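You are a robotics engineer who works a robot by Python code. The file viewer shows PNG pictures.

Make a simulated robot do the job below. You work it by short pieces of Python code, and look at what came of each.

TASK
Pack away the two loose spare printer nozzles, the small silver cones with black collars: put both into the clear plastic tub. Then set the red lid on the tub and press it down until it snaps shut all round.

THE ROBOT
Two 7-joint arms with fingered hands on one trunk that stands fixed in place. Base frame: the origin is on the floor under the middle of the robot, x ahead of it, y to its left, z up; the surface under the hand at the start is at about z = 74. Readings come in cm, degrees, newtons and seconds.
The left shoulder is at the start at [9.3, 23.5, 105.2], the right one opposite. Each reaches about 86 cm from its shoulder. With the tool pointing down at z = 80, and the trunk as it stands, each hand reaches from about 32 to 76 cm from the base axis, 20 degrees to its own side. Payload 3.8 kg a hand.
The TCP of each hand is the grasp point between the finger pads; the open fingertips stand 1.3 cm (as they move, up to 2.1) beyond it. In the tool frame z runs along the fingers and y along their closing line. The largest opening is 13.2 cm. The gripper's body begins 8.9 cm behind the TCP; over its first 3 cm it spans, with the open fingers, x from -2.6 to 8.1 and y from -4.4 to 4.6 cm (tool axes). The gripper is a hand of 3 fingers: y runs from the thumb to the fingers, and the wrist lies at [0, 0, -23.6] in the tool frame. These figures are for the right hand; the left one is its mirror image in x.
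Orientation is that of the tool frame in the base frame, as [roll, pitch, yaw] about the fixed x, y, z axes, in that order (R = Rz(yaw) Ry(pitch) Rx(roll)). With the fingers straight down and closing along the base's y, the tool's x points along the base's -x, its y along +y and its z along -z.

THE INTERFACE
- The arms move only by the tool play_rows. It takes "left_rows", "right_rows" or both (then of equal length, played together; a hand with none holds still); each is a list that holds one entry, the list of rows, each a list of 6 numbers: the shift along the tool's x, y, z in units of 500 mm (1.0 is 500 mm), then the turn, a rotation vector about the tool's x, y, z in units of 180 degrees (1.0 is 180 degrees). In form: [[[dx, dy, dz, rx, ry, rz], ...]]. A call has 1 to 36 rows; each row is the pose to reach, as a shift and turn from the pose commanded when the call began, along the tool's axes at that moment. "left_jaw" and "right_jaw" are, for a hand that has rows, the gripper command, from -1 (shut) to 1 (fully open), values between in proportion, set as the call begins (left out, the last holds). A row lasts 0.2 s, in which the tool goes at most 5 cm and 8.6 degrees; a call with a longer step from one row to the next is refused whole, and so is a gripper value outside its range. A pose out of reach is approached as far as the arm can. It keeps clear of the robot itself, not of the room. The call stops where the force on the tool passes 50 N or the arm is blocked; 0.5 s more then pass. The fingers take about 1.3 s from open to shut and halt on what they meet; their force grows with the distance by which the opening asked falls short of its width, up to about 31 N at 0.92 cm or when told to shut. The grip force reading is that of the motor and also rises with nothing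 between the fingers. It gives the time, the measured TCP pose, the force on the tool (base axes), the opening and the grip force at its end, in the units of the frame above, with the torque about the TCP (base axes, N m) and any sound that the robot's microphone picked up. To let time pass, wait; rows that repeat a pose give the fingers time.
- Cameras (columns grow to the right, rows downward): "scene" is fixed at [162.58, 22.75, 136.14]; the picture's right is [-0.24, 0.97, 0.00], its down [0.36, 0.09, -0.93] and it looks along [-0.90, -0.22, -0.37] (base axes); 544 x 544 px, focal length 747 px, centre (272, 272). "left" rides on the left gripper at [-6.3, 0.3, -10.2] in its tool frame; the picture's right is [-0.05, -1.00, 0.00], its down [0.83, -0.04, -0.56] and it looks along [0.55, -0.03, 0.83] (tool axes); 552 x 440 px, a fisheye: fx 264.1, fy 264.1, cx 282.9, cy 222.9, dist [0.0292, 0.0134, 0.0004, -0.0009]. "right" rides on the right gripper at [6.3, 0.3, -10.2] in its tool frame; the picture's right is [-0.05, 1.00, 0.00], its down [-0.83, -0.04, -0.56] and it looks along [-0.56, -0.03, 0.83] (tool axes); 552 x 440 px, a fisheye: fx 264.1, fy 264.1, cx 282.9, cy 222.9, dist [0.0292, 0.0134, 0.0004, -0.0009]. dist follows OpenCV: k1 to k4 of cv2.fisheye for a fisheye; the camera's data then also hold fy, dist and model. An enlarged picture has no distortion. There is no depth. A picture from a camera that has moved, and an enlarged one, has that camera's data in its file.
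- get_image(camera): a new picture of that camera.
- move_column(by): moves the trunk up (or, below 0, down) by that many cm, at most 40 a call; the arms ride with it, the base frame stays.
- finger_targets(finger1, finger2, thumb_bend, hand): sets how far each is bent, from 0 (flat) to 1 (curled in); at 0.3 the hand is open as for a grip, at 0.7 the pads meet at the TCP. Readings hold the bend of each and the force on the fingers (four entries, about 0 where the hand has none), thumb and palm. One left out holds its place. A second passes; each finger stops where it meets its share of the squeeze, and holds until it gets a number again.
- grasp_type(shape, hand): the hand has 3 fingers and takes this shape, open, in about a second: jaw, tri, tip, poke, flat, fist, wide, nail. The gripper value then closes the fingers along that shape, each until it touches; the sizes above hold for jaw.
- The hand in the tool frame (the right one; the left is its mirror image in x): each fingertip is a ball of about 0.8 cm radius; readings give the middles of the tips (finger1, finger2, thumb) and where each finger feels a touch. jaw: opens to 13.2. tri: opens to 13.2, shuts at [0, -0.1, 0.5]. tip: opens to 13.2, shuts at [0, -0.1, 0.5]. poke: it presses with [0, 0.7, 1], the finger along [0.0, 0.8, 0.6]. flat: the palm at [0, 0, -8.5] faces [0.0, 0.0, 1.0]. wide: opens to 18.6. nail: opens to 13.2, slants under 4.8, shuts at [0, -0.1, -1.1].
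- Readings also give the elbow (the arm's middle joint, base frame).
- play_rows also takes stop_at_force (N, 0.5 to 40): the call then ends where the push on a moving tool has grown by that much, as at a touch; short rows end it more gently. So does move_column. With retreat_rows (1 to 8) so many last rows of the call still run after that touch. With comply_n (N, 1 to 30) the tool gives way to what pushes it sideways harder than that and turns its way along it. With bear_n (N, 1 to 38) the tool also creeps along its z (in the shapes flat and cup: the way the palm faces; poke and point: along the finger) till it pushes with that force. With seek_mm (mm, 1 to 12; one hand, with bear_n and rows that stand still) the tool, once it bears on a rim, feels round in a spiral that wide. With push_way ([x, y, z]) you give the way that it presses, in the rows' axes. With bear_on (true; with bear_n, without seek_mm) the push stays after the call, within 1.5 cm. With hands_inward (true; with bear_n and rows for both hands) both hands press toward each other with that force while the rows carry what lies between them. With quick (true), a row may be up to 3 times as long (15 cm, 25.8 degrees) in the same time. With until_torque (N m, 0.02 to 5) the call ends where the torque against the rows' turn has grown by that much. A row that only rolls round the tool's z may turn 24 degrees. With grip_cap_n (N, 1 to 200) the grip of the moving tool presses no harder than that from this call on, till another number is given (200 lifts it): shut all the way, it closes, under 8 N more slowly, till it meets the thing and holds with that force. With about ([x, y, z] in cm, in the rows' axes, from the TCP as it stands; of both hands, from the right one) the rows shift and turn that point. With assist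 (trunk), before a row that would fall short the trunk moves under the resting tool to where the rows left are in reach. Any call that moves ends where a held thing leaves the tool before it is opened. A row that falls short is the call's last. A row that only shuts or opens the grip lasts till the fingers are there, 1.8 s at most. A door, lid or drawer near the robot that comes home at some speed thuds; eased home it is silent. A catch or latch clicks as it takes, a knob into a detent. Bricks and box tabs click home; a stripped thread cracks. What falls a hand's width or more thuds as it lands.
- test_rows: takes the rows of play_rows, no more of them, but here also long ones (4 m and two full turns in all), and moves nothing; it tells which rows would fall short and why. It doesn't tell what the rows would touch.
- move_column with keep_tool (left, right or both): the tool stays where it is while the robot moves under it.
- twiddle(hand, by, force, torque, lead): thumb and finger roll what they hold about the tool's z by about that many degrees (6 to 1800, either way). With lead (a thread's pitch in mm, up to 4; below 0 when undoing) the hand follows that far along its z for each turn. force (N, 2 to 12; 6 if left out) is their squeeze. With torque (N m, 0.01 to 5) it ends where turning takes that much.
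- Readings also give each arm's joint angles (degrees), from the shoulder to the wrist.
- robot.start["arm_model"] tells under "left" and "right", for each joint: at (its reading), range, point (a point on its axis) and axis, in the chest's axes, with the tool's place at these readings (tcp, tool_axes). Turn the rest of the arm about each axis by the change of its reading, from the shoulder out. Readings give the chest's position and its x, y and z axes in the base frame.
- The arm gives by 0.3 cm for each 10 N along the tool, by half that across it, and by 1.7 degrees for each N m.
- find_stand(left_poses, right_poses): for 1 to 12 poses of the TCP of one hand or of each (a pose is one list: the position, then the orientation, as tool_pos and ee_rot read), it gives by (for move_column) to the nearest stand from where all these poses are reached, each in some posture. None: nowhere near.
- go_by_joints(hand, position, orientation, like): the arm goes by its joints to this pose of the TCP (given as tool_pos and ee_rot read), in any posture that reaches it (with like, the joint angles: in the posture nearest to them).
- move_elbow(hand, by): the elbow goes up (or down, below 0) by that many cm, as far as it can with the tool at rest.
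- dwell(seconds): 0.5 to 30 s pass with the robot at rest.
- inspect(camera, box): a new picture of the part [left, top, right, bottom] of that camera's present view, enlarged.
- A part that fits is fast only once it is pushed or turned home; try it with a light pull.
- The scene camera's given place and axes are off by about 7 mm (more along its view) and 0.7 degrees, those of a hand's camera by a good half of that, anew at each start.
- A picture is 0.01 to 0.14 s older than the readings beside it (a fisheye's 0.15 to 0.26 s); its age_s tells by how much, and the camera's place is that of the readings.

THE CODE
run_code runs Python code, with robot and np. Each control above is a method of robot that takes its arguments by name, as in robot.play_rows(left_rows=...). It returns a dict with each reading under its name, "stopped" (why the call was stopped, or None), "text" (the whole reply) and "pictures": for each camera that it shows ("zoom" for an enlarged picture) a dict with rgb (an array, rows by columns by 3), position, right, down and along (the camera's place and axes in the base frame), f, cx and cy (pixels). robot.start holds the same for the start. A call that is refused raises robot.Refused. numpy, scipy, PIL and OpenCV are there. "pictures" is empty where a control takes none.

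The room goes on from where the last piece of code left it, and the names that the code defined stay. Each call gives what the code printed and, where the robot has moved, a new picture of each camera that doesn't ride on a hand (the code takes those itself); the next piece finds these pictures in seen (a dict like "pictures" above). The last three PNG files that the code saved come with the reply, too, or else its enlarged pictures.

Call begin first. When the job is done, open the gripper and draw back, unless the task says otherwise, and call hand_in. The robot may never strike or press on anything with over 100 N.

Request:
begin()

```text
The code runs in /workdir/runs/start0.
t: 0.0
left_tool_pos: [50.88, 29.2, 100.13]
left_ee_rot: [-180.0, -0.1, 180.0]
left_wrist_force: [0.7, 0.0, 0.4]
left_moment: [-0.02, -0.01, 0.0]
left_width: 13.17
left_grip_force: 0.1
left_shape: jaw
left_bend: [0.3, 0.3, 0.3]
left_finger forces: [0.0, 0.0, 0.1, 0.1, 0.0, 0.1]
left_fingertips: [[-1.15, 7.47, 0.51], [1.22, 7.4, 0.5], [0.04, -7.52, 0.41]]
left_joint angles: [108.0, 77.7, -45.6, 96.5, -78.9, 115.2, -41.7]
left_elbow: [30.89, 47.05, 110.6]
right_tool_pos: [54.74, -16.01, 105.21]
right_ee_rot: [-179.9, 0.0, 179.9]
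right_wrist_force: [0.3, -0.3, 0.3]
right_moment: [0.02, -0.01, 0.01]
right_width: 13.21
right_grip_force: 0.1
right_shape: jaw
right_bend: [0.3, 0.3, 0.3]
right_finger forces: [0.0, 0.0, 0.0, 0.0, 0.0, 0.1]
right_fingertips: [[1.29, 7.43, 0.51], [-1.18, 7.4, 0.44], [0.02, -7.5, 0.46]]
right_joint angles: [127.5, 57.8, -59.5, 80.3, -77.8, 115.2, 146.1]
right_elbow: [37.18, -36.39, 115.52]
trunk travel left (down, up): [-35.0, 13.2]
chest position: [4.69, 0.03, 104.78]
chest axes: [[0.874, -0.0004, -0.4859], [0.0004, 1.0, 0.0], [0.4859, -0.0002, 0.874]]
at 0 s; pictures: scene
```

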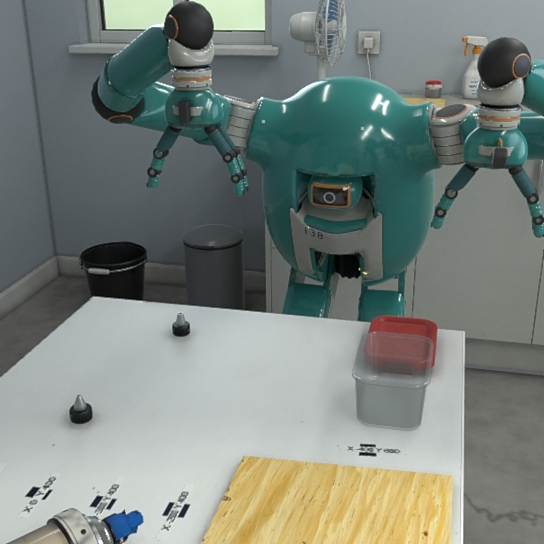

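```python
import numpy as np
from PIL import Image
print(robot.start.keys())
print(robot.start['arm_model'])
def save(p,name):
    Image.fromarray(np.asarray(p['rgb']).astype(np.uint8)).save(name)
pl=robot.get_image(camera='left'); pr=robot.get_image(camera='right')
print(pl['text'])
PL=pl['pictures']['left']; PR=pr['pictures']['right']
print({k:v for k,v in PL.items() if k!='rgb'})
print({k:v for k,v in PR.items() if k!='rgb'})
save(PL,'l.png'); save(PR,'r.png')
z=robot.inspect(camera='scene',box=[330,290,470,440])
save(z['pictures']['zoom'],'z.png')
print({k:v for k,v in z['pictures']['zoom'].items() if k!='rgb'})
```

```text
dict_keys(['stopped', 'text', 't', 'left_tool_pos', 'left_ee_rot', 'left_wrist_force', 'left_moment', 'left_width', 'left_grip_force', 'left_shape', 'left_bend', 'left_finger forces', 'left_fingertips', 'left_joint angles', 'left_elbow', 'right_tool_pos', 'right_ee_rot', 'right_wrist_force', 'right_moment', 'right_width', 'right_grip_force', 'right_shape', 'right_bend', 'right_finger forces', 'right_fingertips', 'right_joint angles', 'right_elbow', 'trunk travel left (down, up)', 'chest position', 'chest axes', 'pictures', 'arm_model'])
{'left': {'at': [108.0, 77.7, -45.63, 96.53, -78.9, 115.16, -41.72], 'range': [[-66.0, 170.0], [-23.0, 147.0], [-147.0, 147.0], [2.0, 144.0], [-164.0, 164.0], [-115.0, 115.0], [-172.0, 172.0]], 'point': [[2.0, 17.39, 0.0], [3.94, 23.5, 2.55], [8.47, 31.11, 6.44], [20.15, 47.12, 17.64], [24.7, 42.8, 25.4], [31.17, 29.13, 38.85], [33.84, 29.13, 34.04]], 'axis': [[0.0, -0.9553, -0.2955], [-0.309, -0.2811, 0.9086], [-0.4682, -0.7866, -0.4026], [0.7998, -0.1835, -0.5716], [-0.32, 0.6753, -0.6646], [0.6523, 0.6657, 0.3623], [-0.4858, 0.0003, 0.8741]], 'slides': [False, False, False, False, False, False, False], 'tcp': [42.65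, 29.13, 18.19], 'tool_axes': [[-0.8741, -0.0003, -0.4858], [-0.0001, 1.0, -0.0004], [0.4858, -0.0003, -0.8741]]}, 'right': {'at': [127.53, 57.79, -59.47, 80.26, -77.76, 115.16, 146.06], 'range': [[-66.0, 170.0], [-23.0, 147.0], [-147.0, 147.0], [2.0, 144.0], [-164.0, 164.0], [-115.0, 115.0], [-172.0, 172.0]], 'point': [[2.0, -17.39, 0.0], [3.62, -23.32, 3.14], [9.44, -28.01, 9.27], [23.43, -36.46, 25.12], [27.36, -31.15, 32.59], [32.11, -15.96, 45.08], [34.79, -15.96, 40.28]], 'axis': [[0.0, -0.9553, 0.2955], [0.6092, -0.2343, -0.7576], [0.6021, -0.485, 0.6342], [-0.7869, -0.2261, 0.5742], [0.235, 0.7506, 0.6176], [-0.7245, 0.5588, -0.4035], [0.4866, 0.0001, -0.8736]], 'slides': [False, False, False, False, False, False, False], 'tcp': [43.61, -15.96, 24.44], 'tool_axes': [[-0.8736, 0.0005, -0.4866], [0.0004, 1.0, 0.0003], [0.4866, 0.0001, -0.8736]]}}
taken
{'position': array([ 57.22,  29.42, 110.33]), 'right': array([ 0.0523, -0.9987,  0.0012]), 'down': array([-0.8297, -0.0428,  0.5565]), 'along': array([-0.5558, -0.0301, -0.8308]), 'f': 264.1, 'cx': 282.9, 'cy': 222.9, 'fy': 264.1, 'dist': array([ 0.0292,  0.0134,  0.0004, -0.0009]), 'model': 'fisheye', 'age_s': 0.249}
{'position': array([ 48.29, -15.7 , 115.25]), 'right': array([ 0.054 ,  0.9985, -0.001 ]), 'down': array([ 0.8294, -0.0443,  0.557 ]), 'along': array([ 0.5561, -0.0309, -0.8306]), 'f': 264.1, 'cx': 282.9, 'cy': 222.9, 'fy': 264.1, 'dist': array([ 0.0292,  0.0134,  0.0004, -0.0009]), 'model': 'fisheye', 'age_s': 0.185}
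{'position': array([162.58,  22.75, 136.14]), 'right': array([-0.239,  0.971,  0.   ]), 'down': array([ 0.3637,  0.0895, -0.9272]), 'along': array([-0.9003, -0.2216, -0.3746]), 'f': 2710.3, 'cx': -192.2, 'cy': -65.3, 'age_s': 0.029}
at 0 s; pictures: l.png, r.png, z.png
```

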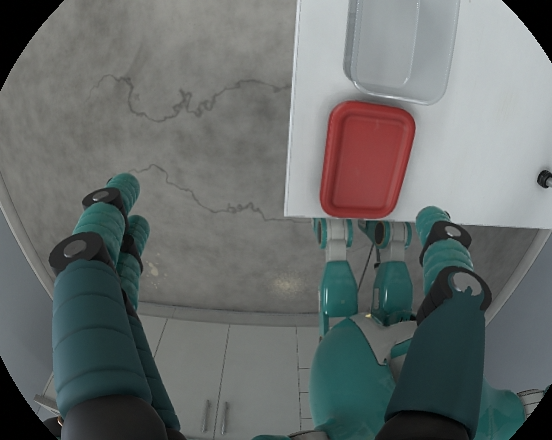

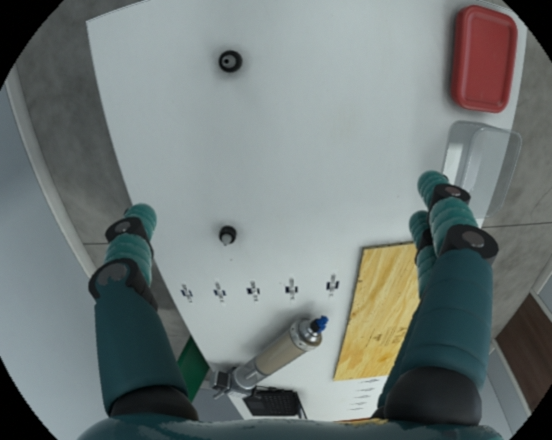

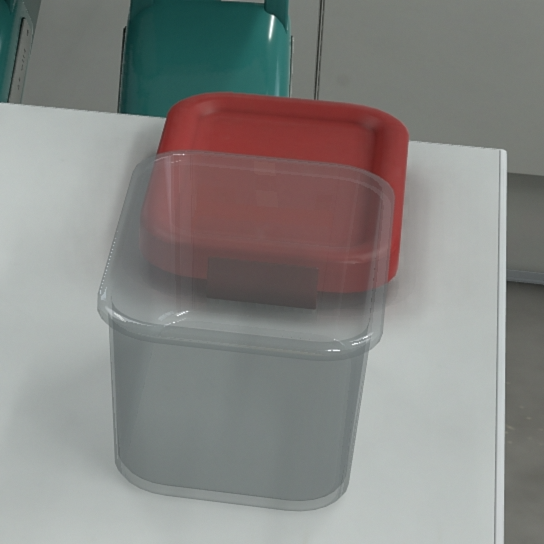

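```python
import cv2
from scipy.spatial.transform import Rotation as Rot
def ray(P,u,v):
    if P.get('model')=='fisheye':
        K=np.array([[P['f'],0,P['cx']],[0,P.get('fy',P['f']),P['cy']],[0,0,1]],float)
        xy=cv2.fisheye.undistortPoints(np.array([[[u,v]]],float),K,np.array(P['dist'],float))[0,0]
        x,y=xy
    else:
        x=(u-P['cx'])/P['f']; y=(v-P['cy'])/P['f']
    d=x*np.array(P['right'])+y*np.array(P['down'])+np.array(P['along'])
    return np.array(P['position'],float), d/np.linalg.norm(d)
def onz(P,u,v,z):
    o,d=ray(P,u,v); return o+d*(z-o[2])/d[2]
def proj(P,X):
    X=np.atleast_2d(np.array(X,float))-np.array(P['position'])
    c=np.stack([X@np.array(P['right']),X@np.array(P['down']),X@np.array(P['along'])],1)
    if P.get('model')=='fisheye':
        r=np.hypot(c[:,0],c[:,1]); th=np.arctan2(r,c[:,2]); k=P['dist']
        td=th*(1+k[0]*th**2+k[1]*th**4+k[2]*th**6+k[3]*th**8)
        s=td/np.maximum(r,1e-9)
        return np.stack([P['cx']+P['f']*s*c[:,0],P['cy']+P['f']*s*c[:,1]],1)
    return np.stack([P['cx']+P['f']*c[:,0]/c[:,2],P['cy']+P['f']*c[:,1]/c[:,2]],1)
def tri(rays):
    A=np.zeros((3,3));b=np.zeros(3)
    for o,d in rays:
        M=np.eye(3)-np.outer(d,d);A+=M;b+=M@o
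    X=np.linalg.solve(A,b)
    return X,[float(np.linalg.norm((np.eye(3)-np.outer(d,d))@(X-o))) for o,d in rays]
def zoom(cam,box,name=None):
    z=robot.inspect(camera=cam,box=[int(b) for b in box])['pictures']['zoom']
    if name: save(z,name)
    return z
np.set_printoptions(precision=2,suppress=True)
PS=robot.start['pictures']['scene']
Z1=zoom('left',[300,70,450,230],'z1.png')
Z2=zoom('right',[420,0,552,230],'z2.png')
Z3=zoom('scene',[50,290,210,450],'z3.png')
print(tri([ray(PS,181,328),ray(PR,230,62)]))
print(tri([ray(PS,80,412),ray(PR,228,234)]))
for p in [(90,297),(465,331)]: print(onz(PS,*p,74))
print(onz(PL,285,216,74), onz(PR,87,20,74))
```

```text
(array([ 47.13, -23.01,  75.4 ]), [0.1770312046335782, 0.1770312046335911])
(array([ 77.01, -27.72,  75.28]), [0.033640767772562044, 0.03364076777256472])
[ 35.44 -46.97  74.  ]
[33.07 27.78 74.  ]
[34.28 27.83 74.  ] [ 34.91 -46.64  74.  ]
at 0 s; pictures: z1.png, z2.png, z3.png
```

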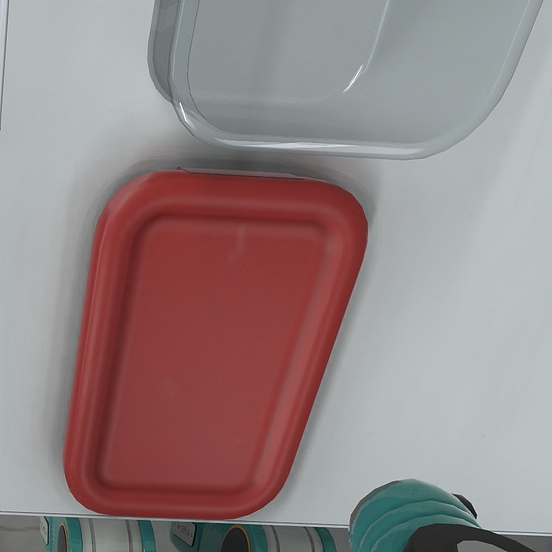

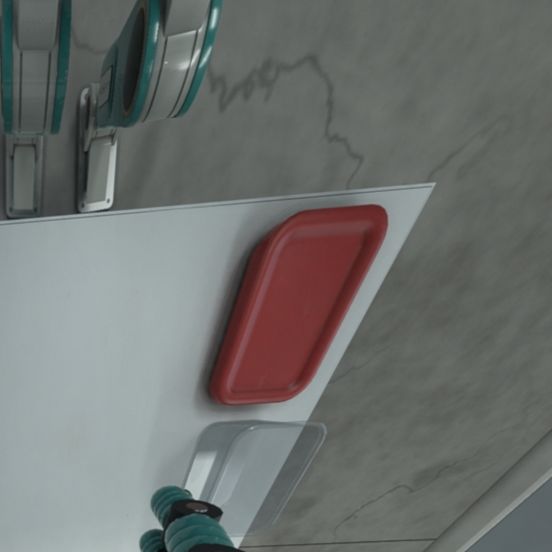

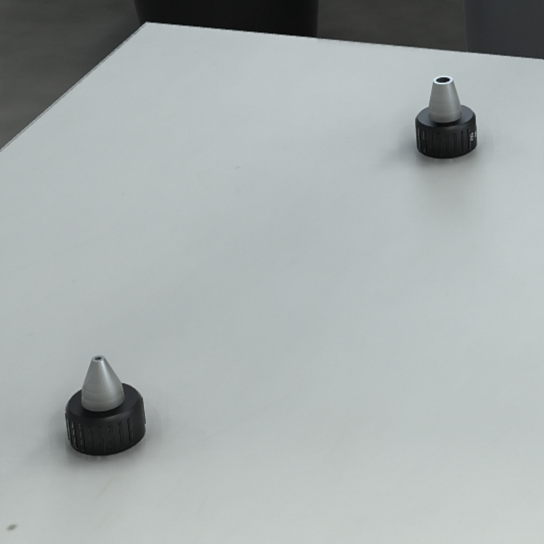

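```python
Z4=zoom('scene',[355,305,445,395],'z1.png')
Z5=zoom('right',[435,0,525,120],'z2.png')
Z6=zoom('left',[325,80,425,140],'z3.png')
```

```text
at 0 s; pictures: z1.png, z2.png, z3.png
```

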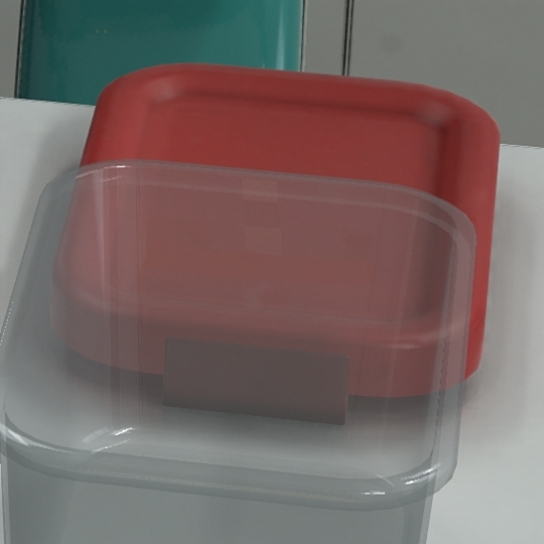

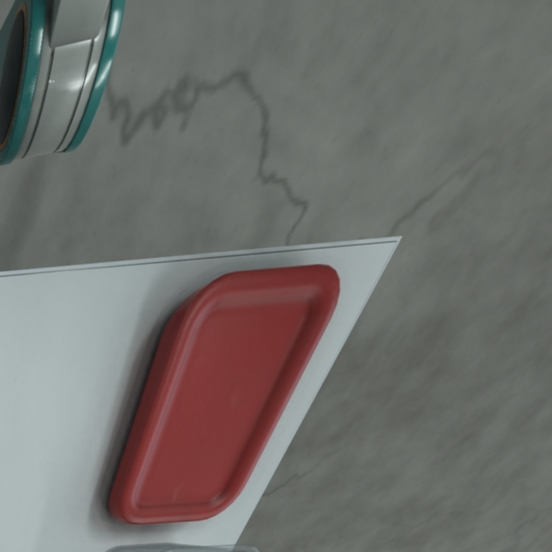

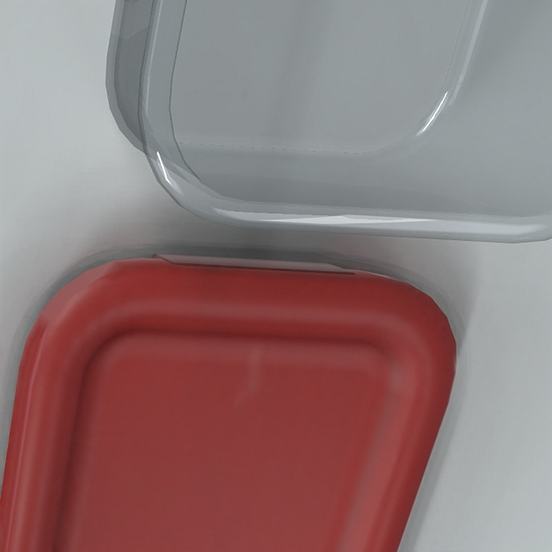

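```python
S={'r':robot.start}
def upd(r):
    S['r']=r; return r
def pose(hand):
    r=S['r']; return np.array(r[hand+'_tool_pos'],float), Rot.from_euler('xyz',r[hand+'_ee_rot'],degrees=True)
def Rdown(yaw=0,tiltx=0,tilty=0):
    # yaw about base z from the standard down pose; then tilt about base axes
    R0=Rot.from_matrix(np.diag([-1,1,-1.]))
    return Rot.from_euler('x',tiltx,degrees=True)*Rot.from_euler('y',tilty,degrees=True)*Rot.from_euler('z',yaw,degrees=True)*R0
def mkrows(hand,p,R=None,step=3.0,astep=6.0,n=None,start=None,ease=True):
    p0,R0=start if start is not None else pose(hand)
    if R is None: R=R0
    d=R0.inv().apply(np.array(p,float)-p0); rv=(R0.inv()*R).as_rotvec(degrees=True)
    k=1.5 if ease else 1
    if n is None: n=int(max(1,np.ceil(k*np.linalg.norm(d)/step),np.ceil(k*np.linalg.norm(rv)/astep)))
    n=min(n,36)
    rows=[]
    for i in range(1,n+1):
        s=i/n
        if ease: s=3*s*s-2*s**3
        rows.append([float(x) for x in list(d*s/50)+list(rv*s/180)])
    return rows
def brief(r,hand):
    print(hand,'t',r['t'],'stop',r['stopped'],'pos',r[hand+'_tool_pos'],'rot',r[hand+'_ee_rot'],'F',r[hand+'_wrist_force'],'M',r[hand+'_moment'],'w',r[hand+'_width'],'g',r[hand+'_grip_force'])
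    for l in r['text'].split('\n'):
        if 'sound' in l.lower() or 'click' in l.lower() or 'thud' in l.lower() or 'heard' in l.lower(): print('   >>',l)
def move(hand,p,R=None,step=3.5,astep=7.0,jaw=None,n=None,ease=True,**kw):
    rows=mkrows(hand,p,R,step,astep,n,ease=ease)
    a={hand+'_rows':[rows]}
    if jaw is not None: a[hand+'_jaw']=float(jaw)
    r=upd(robot.play_rows(**a,**kw)); brief(r,hand); return r
def test(hand,p,R=None):
    rows=mkrows(hand,p,R,4,8,ease=False)
    r=robot.test_rows(**{hand+'_rows':[rows]}); print(r['text'])
def P6(p,R): return [float(x) for x in list(p)+list(R.as_euler('xyz',degrees=True))]
def cam(c,name=None):
    P=robot.get_image(camera=c)['pictures'][c]
    if name: save(P,name)
    return P
test('left',[68,21,100],Rdown())
test('right',[77,-27.7,76],Rdown())
test('right',[47,-23,76],Rdown())
print(robot.find_stand(right_poses=[P6([77,-27.7,75.5],Rdown())])['text'])
print(robot.find_stand(right_poses=[P6([61,19,77],Rdown()),P6([61,19,90],Rdown())])['text'])
print(robot.find_stand(right_poses=[P6([61,19,77],Rdown(90)),P6([61,19,90],Rdown(90))])['text'])
```

```text
every row is in reach
left fingertips at the last pose, as now bent (base frame): [[69.1, 28.3, 99.5], [66.7, 28.3, 99.5], [67.9, 13.4, 99.6]]
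right hand would fall short: row 8, 9, 10 (row 8: the arm is stretched; short by 1.2 cm and 0.0 degrees; no clear posture reaches the last pose from here; it does with the tool turned by [0.0, -30.0, 0.0] degrees about the base axes; with assist the robot looks for a place from which the rows are in reach)
right fingertips at the last pose, as now bent (base frame): [[75.7, -20.2, 75.4], [78.1, -20.2, 75.4], [77.0, -35.1, 75.5]]
every row is in reach
right fingertips at the last pose, as now bent (base frame): [[45.7, -15.5, 75.4], [48.1, -15.5, 75.4], [47.0, -30.4, 75.4]]
by: None
by: None
by: None
at 0 s; pictures: scene
```

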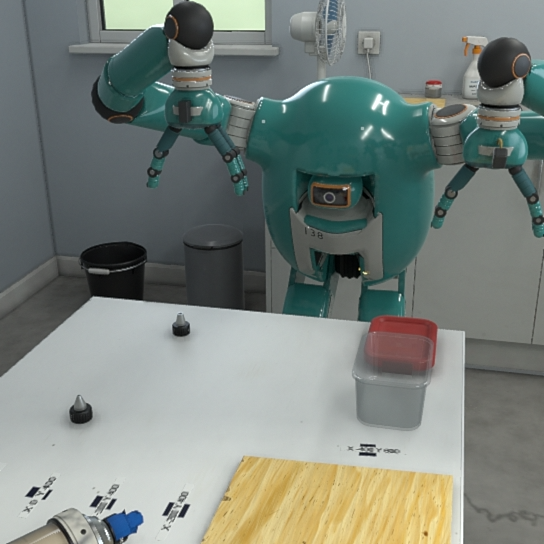

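```python
move('left',[67,20,100],Rdown())
robot.dwell(seconds=0.5)
PL2=cam('left','l.png')
print(PL2['position'])
```

```text
left t 2.1 stop None pos [66.92, 19.99, 99.81] rot [-180.0, -0.2, 179.9] F [0.4, -0.3, 0.8] M [0.03, -0.01, 0.04] w 13.17 g 0.1
[ 73.38  20.3  110.02]
at 3 s; pictures: scene, l.png
```

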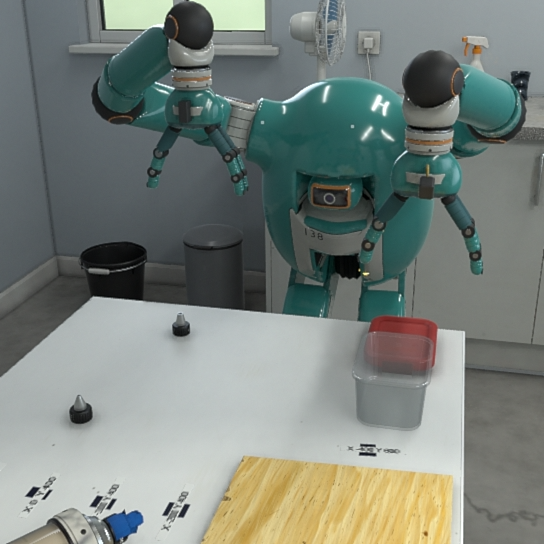

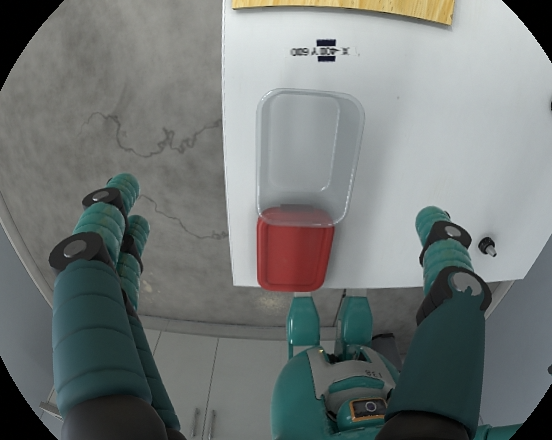

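```python
def ortho(P,z,x0,x1,y0,y1,s=25,name=None,grid=True):
    # image: up=+x, right=-y
    H=int((x1-x0)*s);W=int((y1-y0)*s)
    xs=x1-(np.arange(H)+.5)/s; ys=y1-(np.arange(W)+.5)/s
    X,Y=np.meshgrid(xs,ys,indexing='ij')
    uv=proj(P,np.stack([X.ravel(),Y.ravel(),np.full(X.size,z)],1)).reshape(H,W,2).astype(np.float32)
    im=cv2.remap(np.ascontiguousarray(P['rgb']).astype(np.uint8),uv[...,0],uv[...,1],cv2.INTER_CUBIC)
    if grid:
        for x in range(int(np.ceil(x0)),int(x1)+1):
            v=int((x1-x)*s); cv2.line(im,(0,v),(12 if x%2==0 else 6,v),(255,255,0),1)
            if x%2==0: cv2.putText(im,str(x),(14,v+4),0,0.4,(0,0,255),1)
        for y in range(int(np.ceil(y0)),int(y1)+1):
            u=int((y1-y)*s); cv2.line(im,(u,0),(u,12 if y%2==0 else 6),(255,255,0),1)
            if y%2==0: cv2.putText(im,str(y),(u-8,24),0,0.4,(0,0,255),1)
    if name: Image.fromarray(im).save(name)
    return im
ZA=zoom('left',[235,80,385,230],'z1.png')
ZB=zoom('left',[240,190,350,300],'z2.png')
```

```text
at 3 s; pictures: z1.png, z2.png
```

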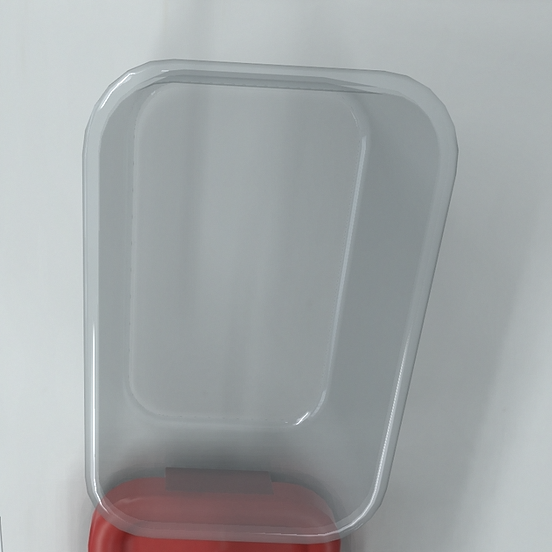

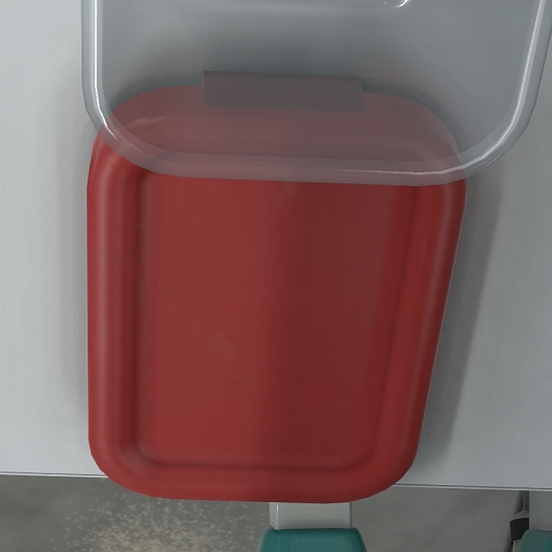

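```python
ZS=zoom('scene',[340,310,460,430],'z1.png')
for z in [80,81,82,83]:
    print(z)
    print(' L', [onz(ZA,*p,z)[:2] for p in [(83,200),(86,450),(260,63),(380,70),(450,200),(395,460),(230,540)]])
    print(' L0', [onz(Z1,*p,z)[:2] for p in [(330,155),(170,80),(530,40)]])
```

```text
80
 L [array([66.56, 22.94]), array([56.95, 22.88]), array([70.94, 17.39]), array([70.95, 13.61]), array([67.21, 10.5 ]), array([57.13, 10.37]), array([52.86, 16.7 ])]
 L0 [array([54.76, 15.3 ]), array([56.83, 21.89]), array([58.67,  9.5 ])]
81
 L [array([66.79, 22.85]), array([57.49, 22.79]), array([71.02, 17.49]), array([71.03, 13.83]), array([67.41, 10.83]), array([57.67, 10.7 ]), array([53.54, 16.82])]
 L0 [array([54.84, 15.77]), array([56.84, 22.13]), array([58.62, 10.15])]
82
 L [array([67.02, 22.76]), array([58.04, 22.71]), array([71.1 , 17.58]), array([71.11, 14.05]), array([67.62, 11.15]), array([58.21, 11.03]), array([54.23, 16.94])]
 L0 [array([54.93, 16.23]), array([56.85, 22.38]), array([58.57, 10.81])]
83
 L [array([67.24, 22.67]), array([58.59, 22.62]), array([71.19, 17.68]), array([71.19, 14.28]), array([67.82, 11.48]), array([58.75, 11.36]), array([54.91, 17.06])]
 L0 [array([55.01, 16.7 ]), array([56.87, 22.63]), array([58.52, 11.47])]
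at 3 s; pictures: z1.png
```

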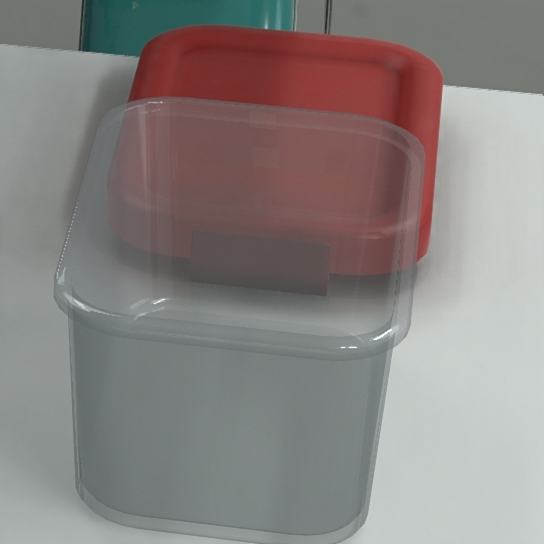

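```python
for z in [75,76,77,78]:
    print(z)
    print(' L2', [onz(ZB,*p,z)[:2] for p in [(87,200),(88,430),(250,500),(465,200),(420,440)]])
    print(' L0', [onz(Z1,*p,z)[:2] for p in [(93,240),(65,450),(160,515),(365,250),(295,470),(250,175)]])
# tab corners
print(tri([ray(ZB,203,71),ray(Z4,346,424)]),tri([ray(ZB,361,77),ray(Z4,163,405)]))
print(tri([ray(ZB,204,106),ray(Z4,349,356)]),tri([ray(ZB,365,112),ray(Z4,166,339)]))
a=ortho(PL,76.5,32,74,6,28,s=20); b=ortho(PL2,76.5,32,74,6,28,s=20); c=ortho(PL2,83,32,74,6,28,s=20)
Image.fromarray(np.hstack([a,b,c])).save('o.png')
```

```text
75
 L2 [array([48.28, 23.23]), array([37.39, 23.22]), array([33.78, 16.72]), array([48.93, 10.47]), array([37.5 , 10.37])]
 L0 [array([50.28, 22.9 ]), array([39.23, 22.75]), array([35.25, 16.59]), array([50.51,  9.96]), array([38.65,  9.57]), array([53.39, 16.29])]
76
 L2 [array([48.99, 23.14]), array([38.42, 23.14]), array([34.91, 16.82]), array([49.63, 10.75]), array([38.53, 10.65])]
 L0 [array([50.48, 23.08]), array([39.74, 22.94]), array([35.88, 16.95]), array([50.7 , 10.51]), array([39.17, 10.13]), array([53.5 , 16.66])]
77
 L2 [array([49.71, 23.06]), array([39.45, 23.06]), array([36.04, 16.92]), array([50.33, 11.03]), array([39.55, 10.93])]
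 L0 [array([50.68, 23.27]), array([40.25, 23.13]), array([36.5 , 17.31]), array([50.89, 11.06]), array([39.7 , 10.69]), array([53.6 , 17.03])]
78
 L2 [array([50.43, 22.98]), array([40.48, 22.97]), array([37.17, 17.03]), array([51.03, 11.31]), array([40.58, 11.22])]
 L0 [array([50.87, 23.45]), array([40.76, 23.32]), array([37.12, 17.68]), array([51.08, 11.61]), array([40.22, 11.26]), array([53.71, 17.4 ])]
(array([53.37, 19.5 , 74.81]), [0.047216004059657306, 0.04721600405966303]) (array([53.36, 14.51, 74.72]), [0.01877378125493916, 0.018773781254941887])
(array([53.31, 19.44, 76.85]), [0.058002109072396196, 0.058002109072398944]) (array([53.24, 14.52, 76.68]), [0.029132480063901314, 0.029132480063903888])
at 3 s; pictures: o.png
```

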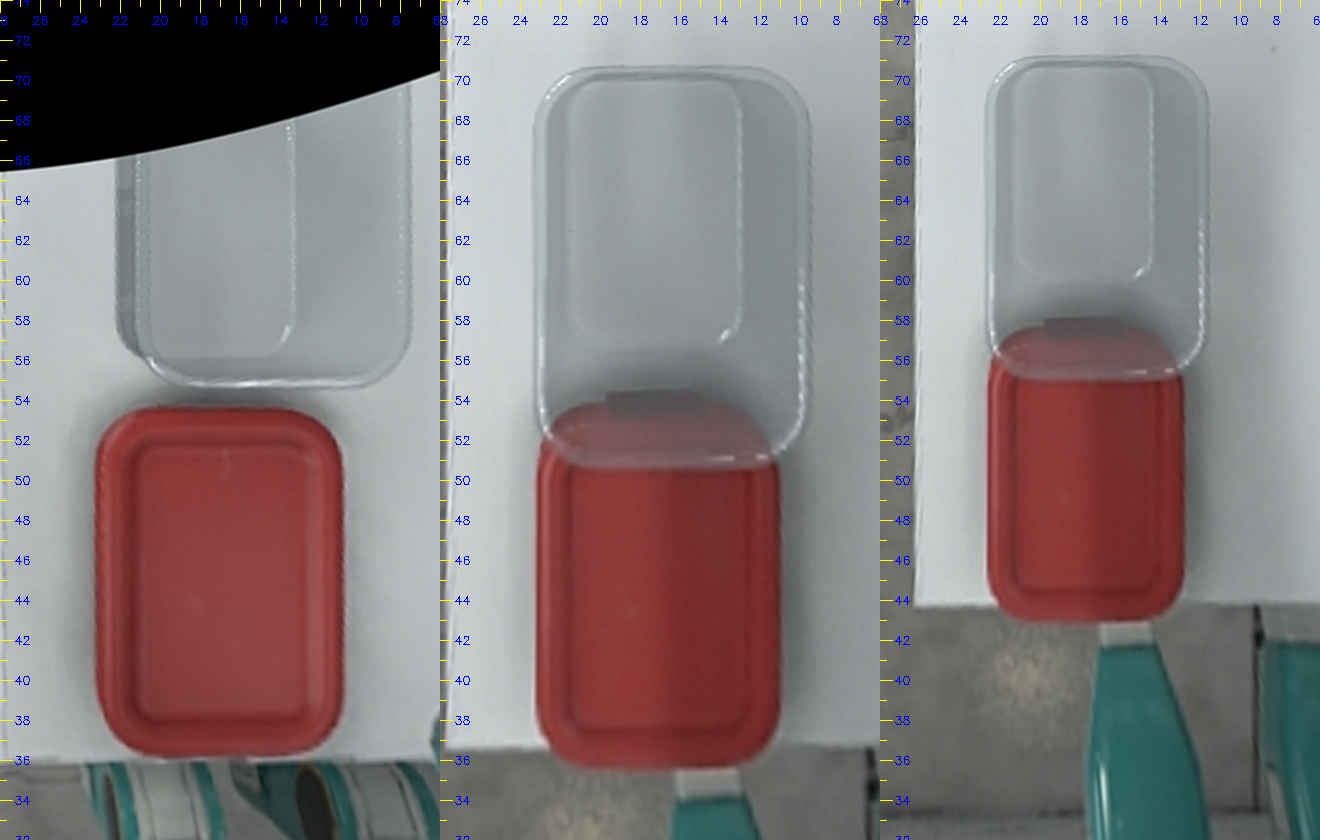

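```python
for t in [-5,-10,-15,-20,-25]:
    print(t, robot.find_stand(right_poses=[P6([77,-27.7,75.7],Rdown(0,0,t)),P6([77,-27.7,82],Rdown(0,0,t))])['text'])
for yaw in [-90,90,0,-45]:
    print('left',yaw, robot.find_stand(left_poses=[P6([63,17,76],Rdown(yaw)),P6([63,17,90],Rdown(yaw))])['text'],
      robot.find_stand(left_poses=[P6([47,-23,75.7],Rdown(yaw)),P6([47,-23,85],Rdown(yaw))])['text'],
      robot.find_stand(left_poses=[P6([52,-5,75.7],Rdown(yaw)),P6([52,-5,90],Rdown(yaw))])['text'])
test('left',[63,17,90],Rdown(-90))
test('left',[63,17,90],Rdown(90))
test('right',[77,-27.7,75.7],Rdown(0,0,-15))
test('right',[77,-27.7,75.7],Rdown(0,0,-20))
```

```text
-5 by: None
-10 by: None
-15 by: None
-20 by: -20.0
-25 by: -20.0
left -90 by: -10.0 by: None by: -10.0
left 90 by: -10.0 by: None by: -10.0
left 0 by: -10.0 by: None by: -10.0
left -45 by: -10.0 by: None by: -10.0
every row is in reach
left fingertips at the last pose, as now bent (base frame): [[70.4, 15.7, 89.7], [70.4, 18.1, 89.7], [55.5, 16.9, 89.7]]
every row is in reach
left fingertips at the last pose, as now bent (base frame): [[55.6, 18.1, 89.6], [55.6, 15.7, 89.6], [70.5, 16.9, 89.8]]
every row is in reach
right fingertips at the last pose, as now bent (base frame): [[75.9, -20.2, 74.7], [78.2, -20.2, 75.4], [77.0, -35.1, 75.1]]
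every row is in reach
right fingertips at the last pose, as now bent (base frame): [[75.9, -20.2, 74.7], [78.2, -20.2, 75.5], [77.0, -35.1, 75.1]]
at 3 s; pictures: scene
```

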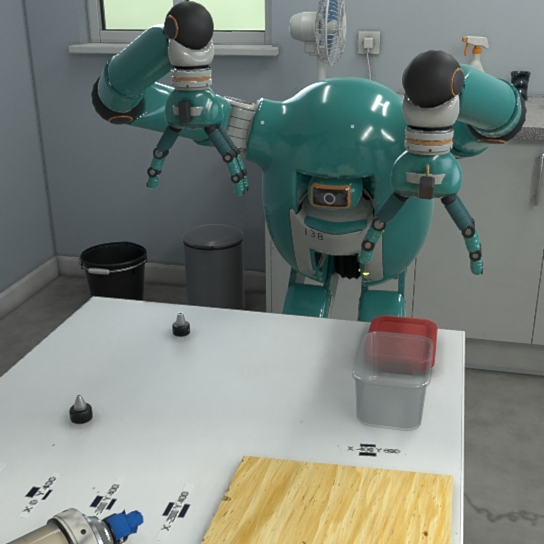

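```python
for t in [-6,-9,-12]:
    print(t); test('right',[77,-27.7,75.7],Rdown(0,0,t))
for yaw in [-90,-45,0]:
    print('left',yaw); test('left',[47,-23,75.7],Rdown(yaw))
print('right to tub')
for R in [Rdown(90),Rdown(90,10,-10),Rdown(-90,10,-10),Rdown(90,5,-5)]:
    test('right',[62,15.5,77],R)
```

```text
-6
right hand would fall short: row 9, 10 (row 9: the arm is stretched; short by 1.5 cm and 0.0 degrees; the last pose is in reach with the trunk moved by -20.0 cm; with assist the robot looks for a place from which the rows are in reach)
right fingertips at the last pose, as now bent (base frame): [[75.8, -20.2, 74.9], [78.1, -20.2, 75.2], [77.0, -35.1, 75.1]]
-9
right hand would fall short: row 10 (row 10: the arm is stretched; short by 3.4 cm and 1.0 degrees; the last pose is in reach with the trunk moved by -10.0 cm; with assist the robot looks for a place from which the rows are in reach)
right fingertips at the last pose, as now bent (base frame): [[75.8, -20.2, 74.9], [78.2, -20.2, 75.2], [77.0, -35.1, 75.1]]
-12
right hand would fall short: row 10 (row 10: the arm is stretched; short by 1.4 cm and 0.0 degrees; the last pose is in reach with the trunk moved by -5.0 cm; with assist the robot looks for a place from which the rows are in reach)
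right fingertips at the last pose, as now bent (base frame): [[75.8, -20.2, 74.8], [78.2, -20.2, 75.3], [77.0, -35.1, 75.1]]
left -90
left hand would fall short: row 8, 9, 10, 11, 12, 13, 14 (row 8: the arm would meet the other arm; short by 0.8 cm and 1.0 degrees; another posture of the arm reaches the last pose; with assist the robot looks for a place from which the rows are in reach)
left fingertips at the last pose, as now bent (base frame): [[54.6, -24.3, 75.3], [54.6, -21.9, 75.3], [39.7, -23.1, 75.3]]
left -45
left hand would fall short: row 8, 9, 10, 11, 12, 13, 14 (row 8: the arm would meet the other arm; short by 0.8 cm and 1.0 degrees; another posture of the arm reaches the last pose; with assist the robot looks for a place from which the rows are in reach)
left fingertips at the last pose, as now bent (base frame): [[53.3, -18.7, 75.3], [51.6, -17.0, 75.3], [41.9, -28.4, 75.4]]
left 0
left hand would fall short: row 8, 9, 10, 11, 12, 13, 14 (row 8: the arm would meet the other arm; short by 0.8 cm and 0.0 degrees; another posture of the arm reaches the last pose; with assist the robot looks for a place from which the rows are in reach)
left fingertips at the last pose, as now bent (base frame): [[48.4, -15.7, 75.3], [46.0, -15.7, 75.3], [47.2, -30.6, 75.4]]
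right to tub
right hand would fall short: row 11, 12 (row 11: the arm is stretched; short by 2.0 cm and 4.0 degrees; no clear posture reaches the last pose from here; it does with the tool turned by [0.0, -30.0, 0.0] degrees about the base axes; with assist the robot looks for a place from which the rows are in reach)
right fingertips at the last pose, as now bent (base frame): [[54.5, 14.4, 76.4], [54.5, 16.8, 76.4], [69.4, 15.6, 76.5]]
every row is in reach
right fingertips at the last pose, as now bent (base frame): [[54.7, 14.7, 75.0], [54.7, 17.1, 75.4], [69.3, 15.5, 77.8]]
right hand would fall short: row 8, 9, 10, 11, 12 (row 8: joint 3, 7 at its end (1 is at the shoulder); short by 3.6 cm and 8.0 degrees; another posture of the arm reaches the last pose; with assist the robot looks for a place from which the rows are in reach)
right fingertips at the last pose, as now bent (base frame): [[69.2, 16.7, 77.9], [69.2, 14.3, 77.5], [54.5, 15.9, 75.3]]
right hand would fall short: row 12 (row 12: the arm is stretched; short by 0.8 cm and 2.0 degrees; the last pose is in reach with the trunk moved by -5.0 cm; with assist the robot looks for a place from which the rows are in reach)
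right fingertips at the last pose, as now bent (base frame): [[54.5, 14.5, 75.7], [54.5, 16.9, 75.9], [69.4, 15.6, 77.2]]
at 3 s; pictures: scene
```

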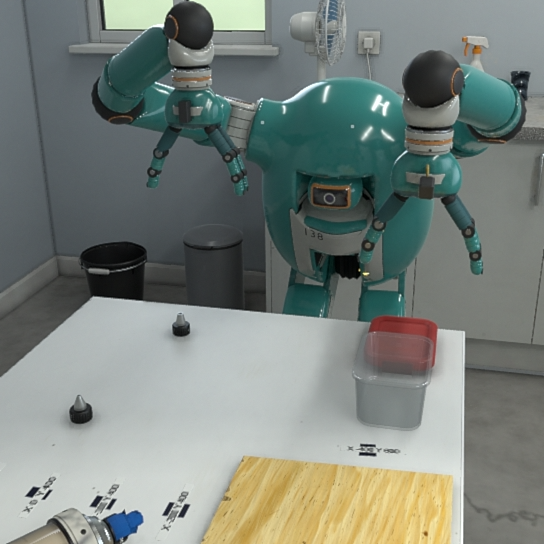

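```python
r=upd(robot.grasp_type(shape='tri',hand='right')); print(r['right_fingertips'],r['right_width'])
Rn2=Rdown(0,0,-16)
zt=Rn2.apply([0,0,1])
N2=np.array([77,-27.7,75.6])
test('right',N2-10*zt,Rn2)
r=move('right',N2-10*zt,Rn2,jaw=0.0)
r=upd(robot.dwell(seconds=0.5)); print(r['right_fingertips'],r['right_width'],r['right_joint angles'],r['chest position'])
PR2=cam('right','r.png')
print(proj(PR2,N2))
```

```text
[[1.29, 7.43, 0.51], [-1.18, 7.4, 0.44], [0.02, -7.5, 0.46]] 13.21
every row is in reach
right fingertips at the last pose, as now bent (base frame): [[73.1, -20.2, 84.2], [75.4, -20.2, 84.9], [74.3, -35.1, 84.6]]
right t 6.5 stop None pos [74.13, -27.6, 84.97] rot [179.8, 15.8, 180.0] F [-0.2, -0.4, 0.6] M [-0.01, 0.02, 0.02] w 6.53 g 0.0
[[1.2, 3.94, 0.49], [-1.2, 3.98, 0.44], [0.0, -4.21, 0.42]] 6.53 [113.2, 54.0, -76.3, 51.4, -91.8, 75.6, 113.3] [4.66, -0.0, 104.92]
[[281.3  150.89]]
at 7 s; pictures: scene, r.png
```

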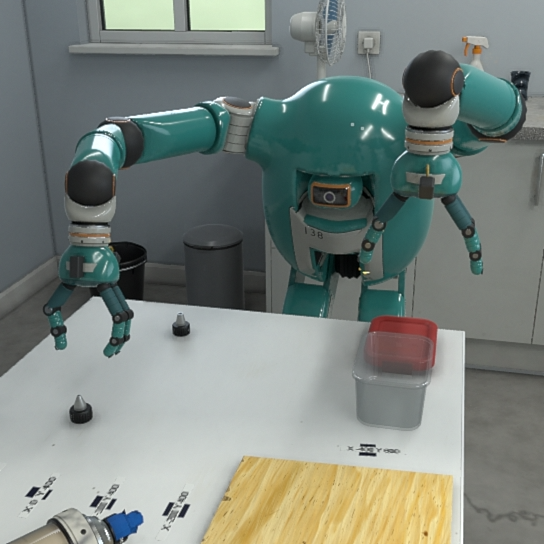

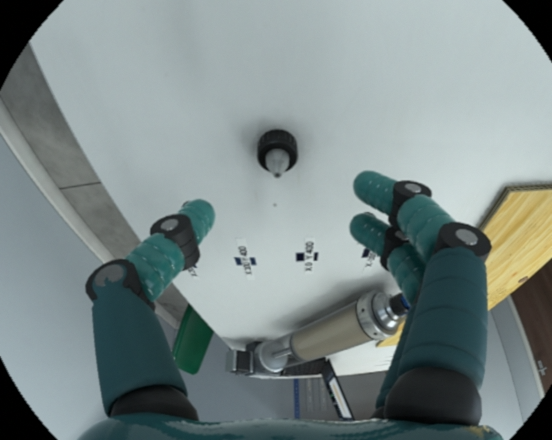

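```python
ZN=zoom('right',[240,115,316,191],'z1.png')
ZNs=zoom('scene',[50,380,110,440],'z2.png')
ZH=zoom('scene',[20,220,160,370],'z3.png')
```

```text
at 7 s; pictures: z1.png, z2.png, z3.png
```

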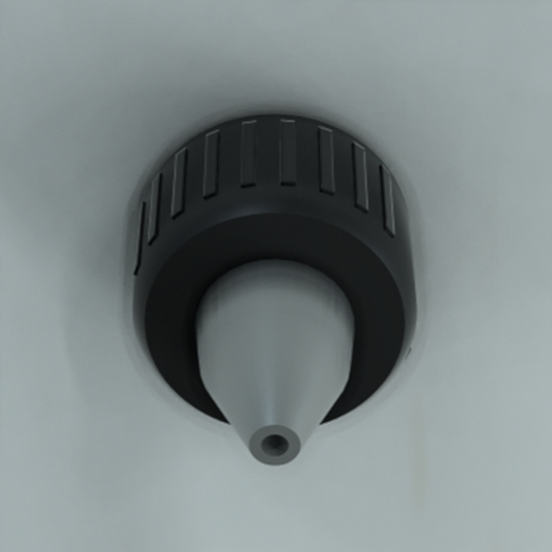

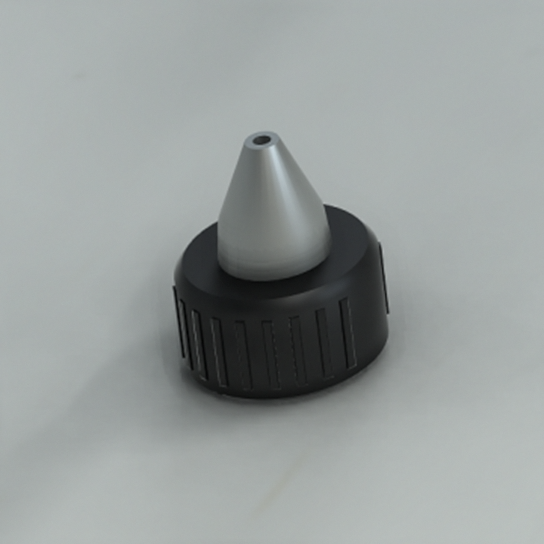

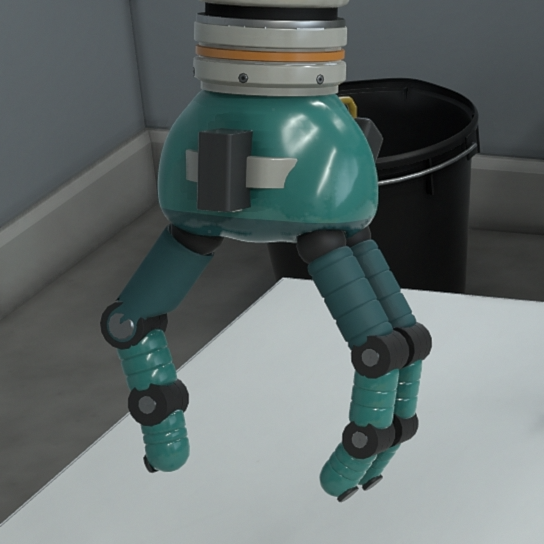

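```python
tip,e=tri([ray(ZN,274,443),ray(ZNs,262,139)]); print(tip,e)
top,e=tri([ray(ZN,275,322),ray(ZNs,276,250)]); print(top,e)
for z in [74,74.3,74.6]:
    print(z,onz(ZN,270,114,z),onz(ZNs,295,398,z))
print(onz(ZN,133,310,top[2]-.2),onz(ZN,417,310,top[2]-.2))
```

```text
[ 77.14 -27.78  78.26] [0.27474760668219866, 0.2747476066821957]
[ 77.12 -27.76  76.14] [0.270271640459173, 0.2702716404591779]
74 [ 75.9  -27.97  74.  ] [ 78.07 -26.87  74.  ]
74.3 [ 75.74 -27.96  74.3 ] [ 78.48 -26.63  74.3 ]
74.6 [ 75.57 -27.95  74.6 ] [ 78.88 -26.39  74.6 ]
[ 77.14 -29.64  75.94] [ 77.34 -26.37  75.94]
at 7 s; pictures: none, as the robot has not moved
```

```python
def tips(hand):
    p,R=pose(hand); return p+R.apply(np.array(S['r'][hand+'_fingertips']))
G=np.array([77.1,-27.9,75.85])
r=move('right',G+[0,0,1.5],Rn2,step=2.0)
r=move('right',G+[0,0,-0.6],Rn2,step=0.15,ease=False,stop_at_force=2.0)
print(tips('right'))
PR3=cam('right','r.png')
```

```text
right t 8.8 stop None pos [77.05, -27.93, 77.32] rot [180.0, 16.4, -179.9] F [0.3, -0.9, -0.3] M [0.01, 0.03, -0.03] w 6.53 g 0.0
right t 12.0 stop stopped in row 13 (right hand): the force on the tool changed by as much as was asked; the commanded pose now lies on the row's line, as far along as the tool got pos [77.21, -27.81, 75.74] rot [180.0, 15.9, -180.0] F [-0.4, -0.1, 2.0] M [0.07, 0.02, 0.0] w 6.61 g 0.1
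[[ 76.23 -23.69  74.9 ]
 [ 78.48 -23.83  75.65]
 [ 77.33 -32.02  75.34]]
at 12 s; pictures: scene, r.png
```

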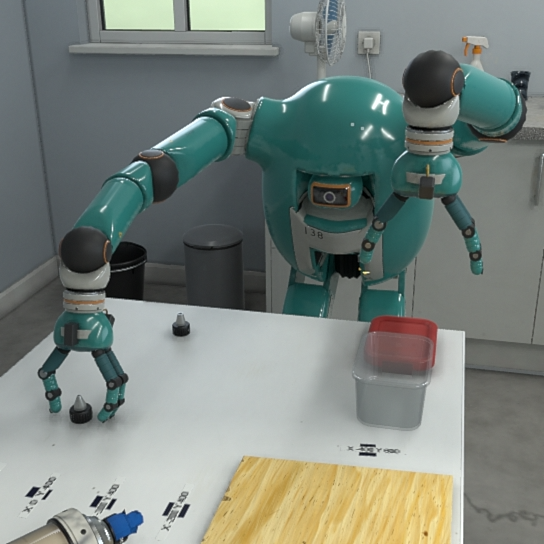

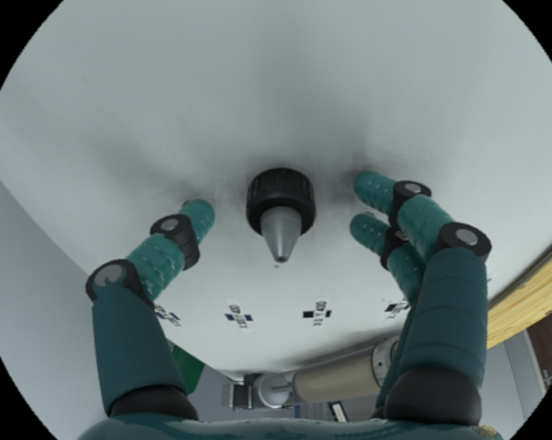

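```python
print(onz(PR3,283,261,78.25), proj(PR3,tips('right')))
r=move('right',[77.15,-27.85,75.87],Rn2,n=2)
def hold(hand,jaw,n=8,**kw):
    r=upd(robot.play_rows(**{hand+'_rows':[[[0]*6]*n],hand+'_jaw':float(jaw)},**kw)); brief(r,hand); return r
r=hold('right',-1,n=10,grip_cap_n=7)
print(r['right_finger forces'],tips('right'))
PR3=cam('right','r.png')
```

```text
[ 77.36 -27.91  78.25] [[371.86 181.38]
 [364.1  225.05]
 [198.25 211.84]]
right t 12.7 stop None pos [77.18, -27.74, 76.0] rot [180.0, 15.9, -180.0] F [0.1, 0.7, 0.1] M [0.02, 0.0, 0.0] w 6.58 g 0.1
right t 16.5 stop None pos [77.19, -27.74, 76.0] rot [-179.9, 15.9, -180.0] F [-0.1, 1.0, -0.4] M [0.02, 0.01, 0.01] w 2.59 g 7.0
[2.7, 3.3, 0.1, 0.0, 6.1, 0.1] [[ 76.19 -25.68  75.17]
 [ 78.54 -25.66  75.88]
 [ 77.3  -29.8   75.59]]
at 17 s; pictures: scene, r.png
```

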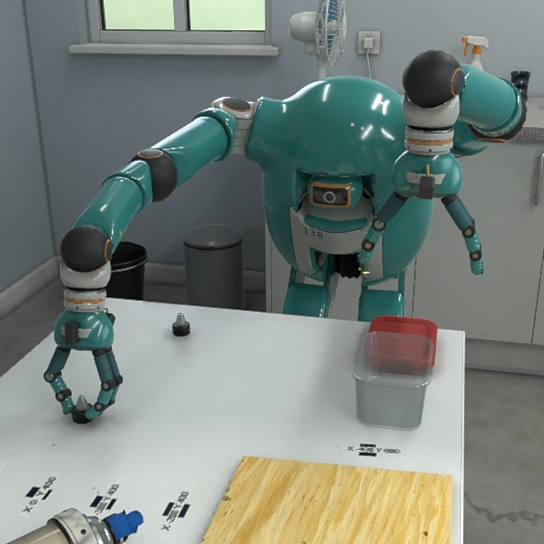

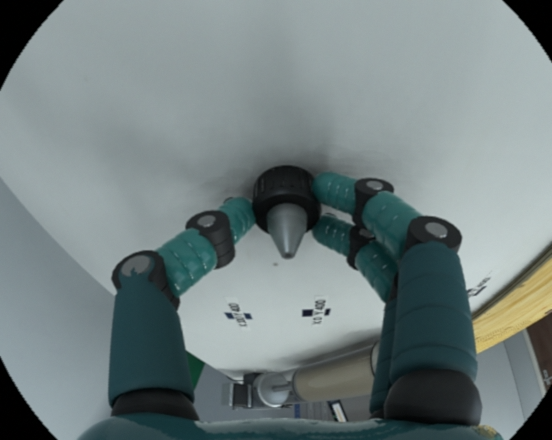

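```python
r=move('right',[76.5,-27.7,82],Rn2,step=1.2)
print(r['right_finger forces'])
PR3=cam('right','r.png')
ZH=zoom('scene',[30,320,130,420],'z3.png')
```

```text
right t 18.4 stop None pos [76.45, -27.85, 81.73] rot [-179.9, 15.9, -180.0] F [0.2, -0.2, -0.2] M [0.0, 0.04, 0.01] w 2.59 g 7.0
[3.2, 3.3, 0.0, 0.0, 6.3, 0.0]
at 18 s; pictures: scene, r.png, z3.png
```

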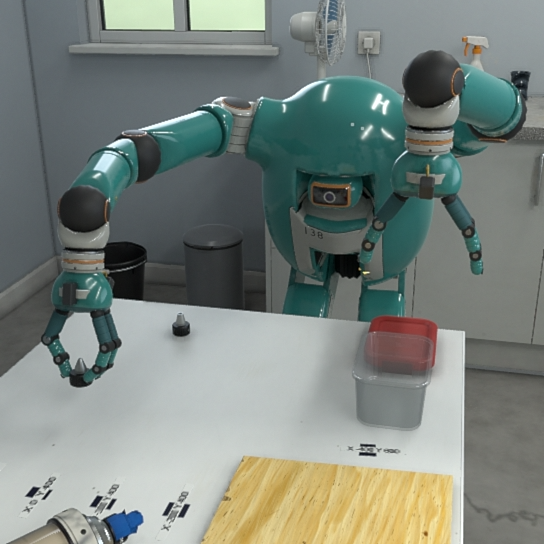

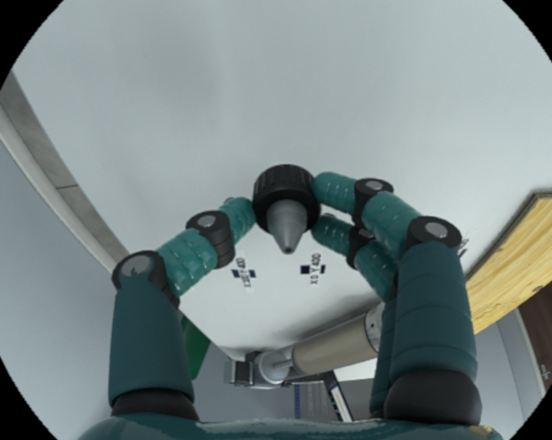

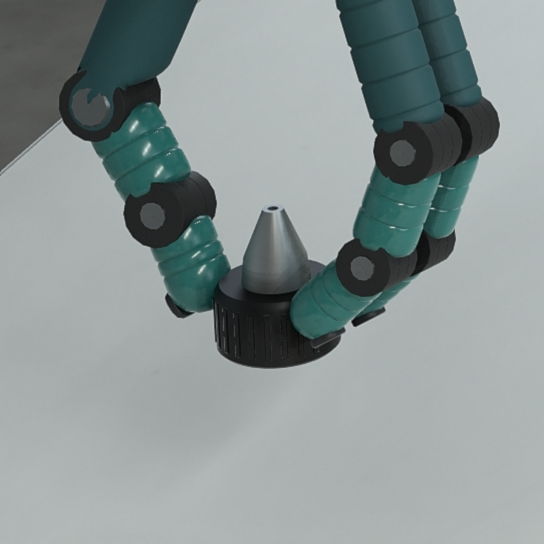

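```python
test('right',[57,-5,82],Rn2)
r=move('right',[57,-5,82],Rn2,step=3)
r=move('right',[57,-5,76.8],Rn2,step=1.5)
r=move('right',[57,-5,75.5],Rn2,step=0.12,ease=False,stop_at_force=1.8)
print(r['right_finger forces'],tips('right'))
PR3=cam('right','r.png')
```

```text
every row is in reach
right fingertips at the last pose, as now bent (base frame): [[56.0, -2.9, 81.4], [58.3, -2.9, 82.0], [57.1, -7.1, 81.8]]
right t 22.0 stop None pos [56.91, -4.89, 82.23] rot [179.9, 16.1, -180.0] F [0.2, -0.5, -0.4] M [0.01, 0.02, 0.0] w 2.59 g 7.2
right t 23.7 stop None pos [57.01, -5.23, 76.87] rot [179.9, 16.0, -180.0] F [0.8, -0.1, -0.2] M [0.02, 0.0, -0.03] w 2.59 g 7.2
right t 25.9 stop stopped in row 9 (right hand): the force on the tool changed by as much as was asked; the commanded pose now lies on the row's line, as far along as the tool got pos [57.01, -5.04, 76.16] rot [179.9, 16.0, -180.0] F [0.2, -0.6, 0.7] M [0.0, -0.01, 0.0] w 2.63 g 6.9
[3.8, 3.3, 0.1, 0.0, 6.8, 0.0] [[56.01 -2.98 75.34]
 [58.36 -2.96 76.05]
 [57.12 -7.1  75.74]]
at 26 s; pictures: scene, r.png
```

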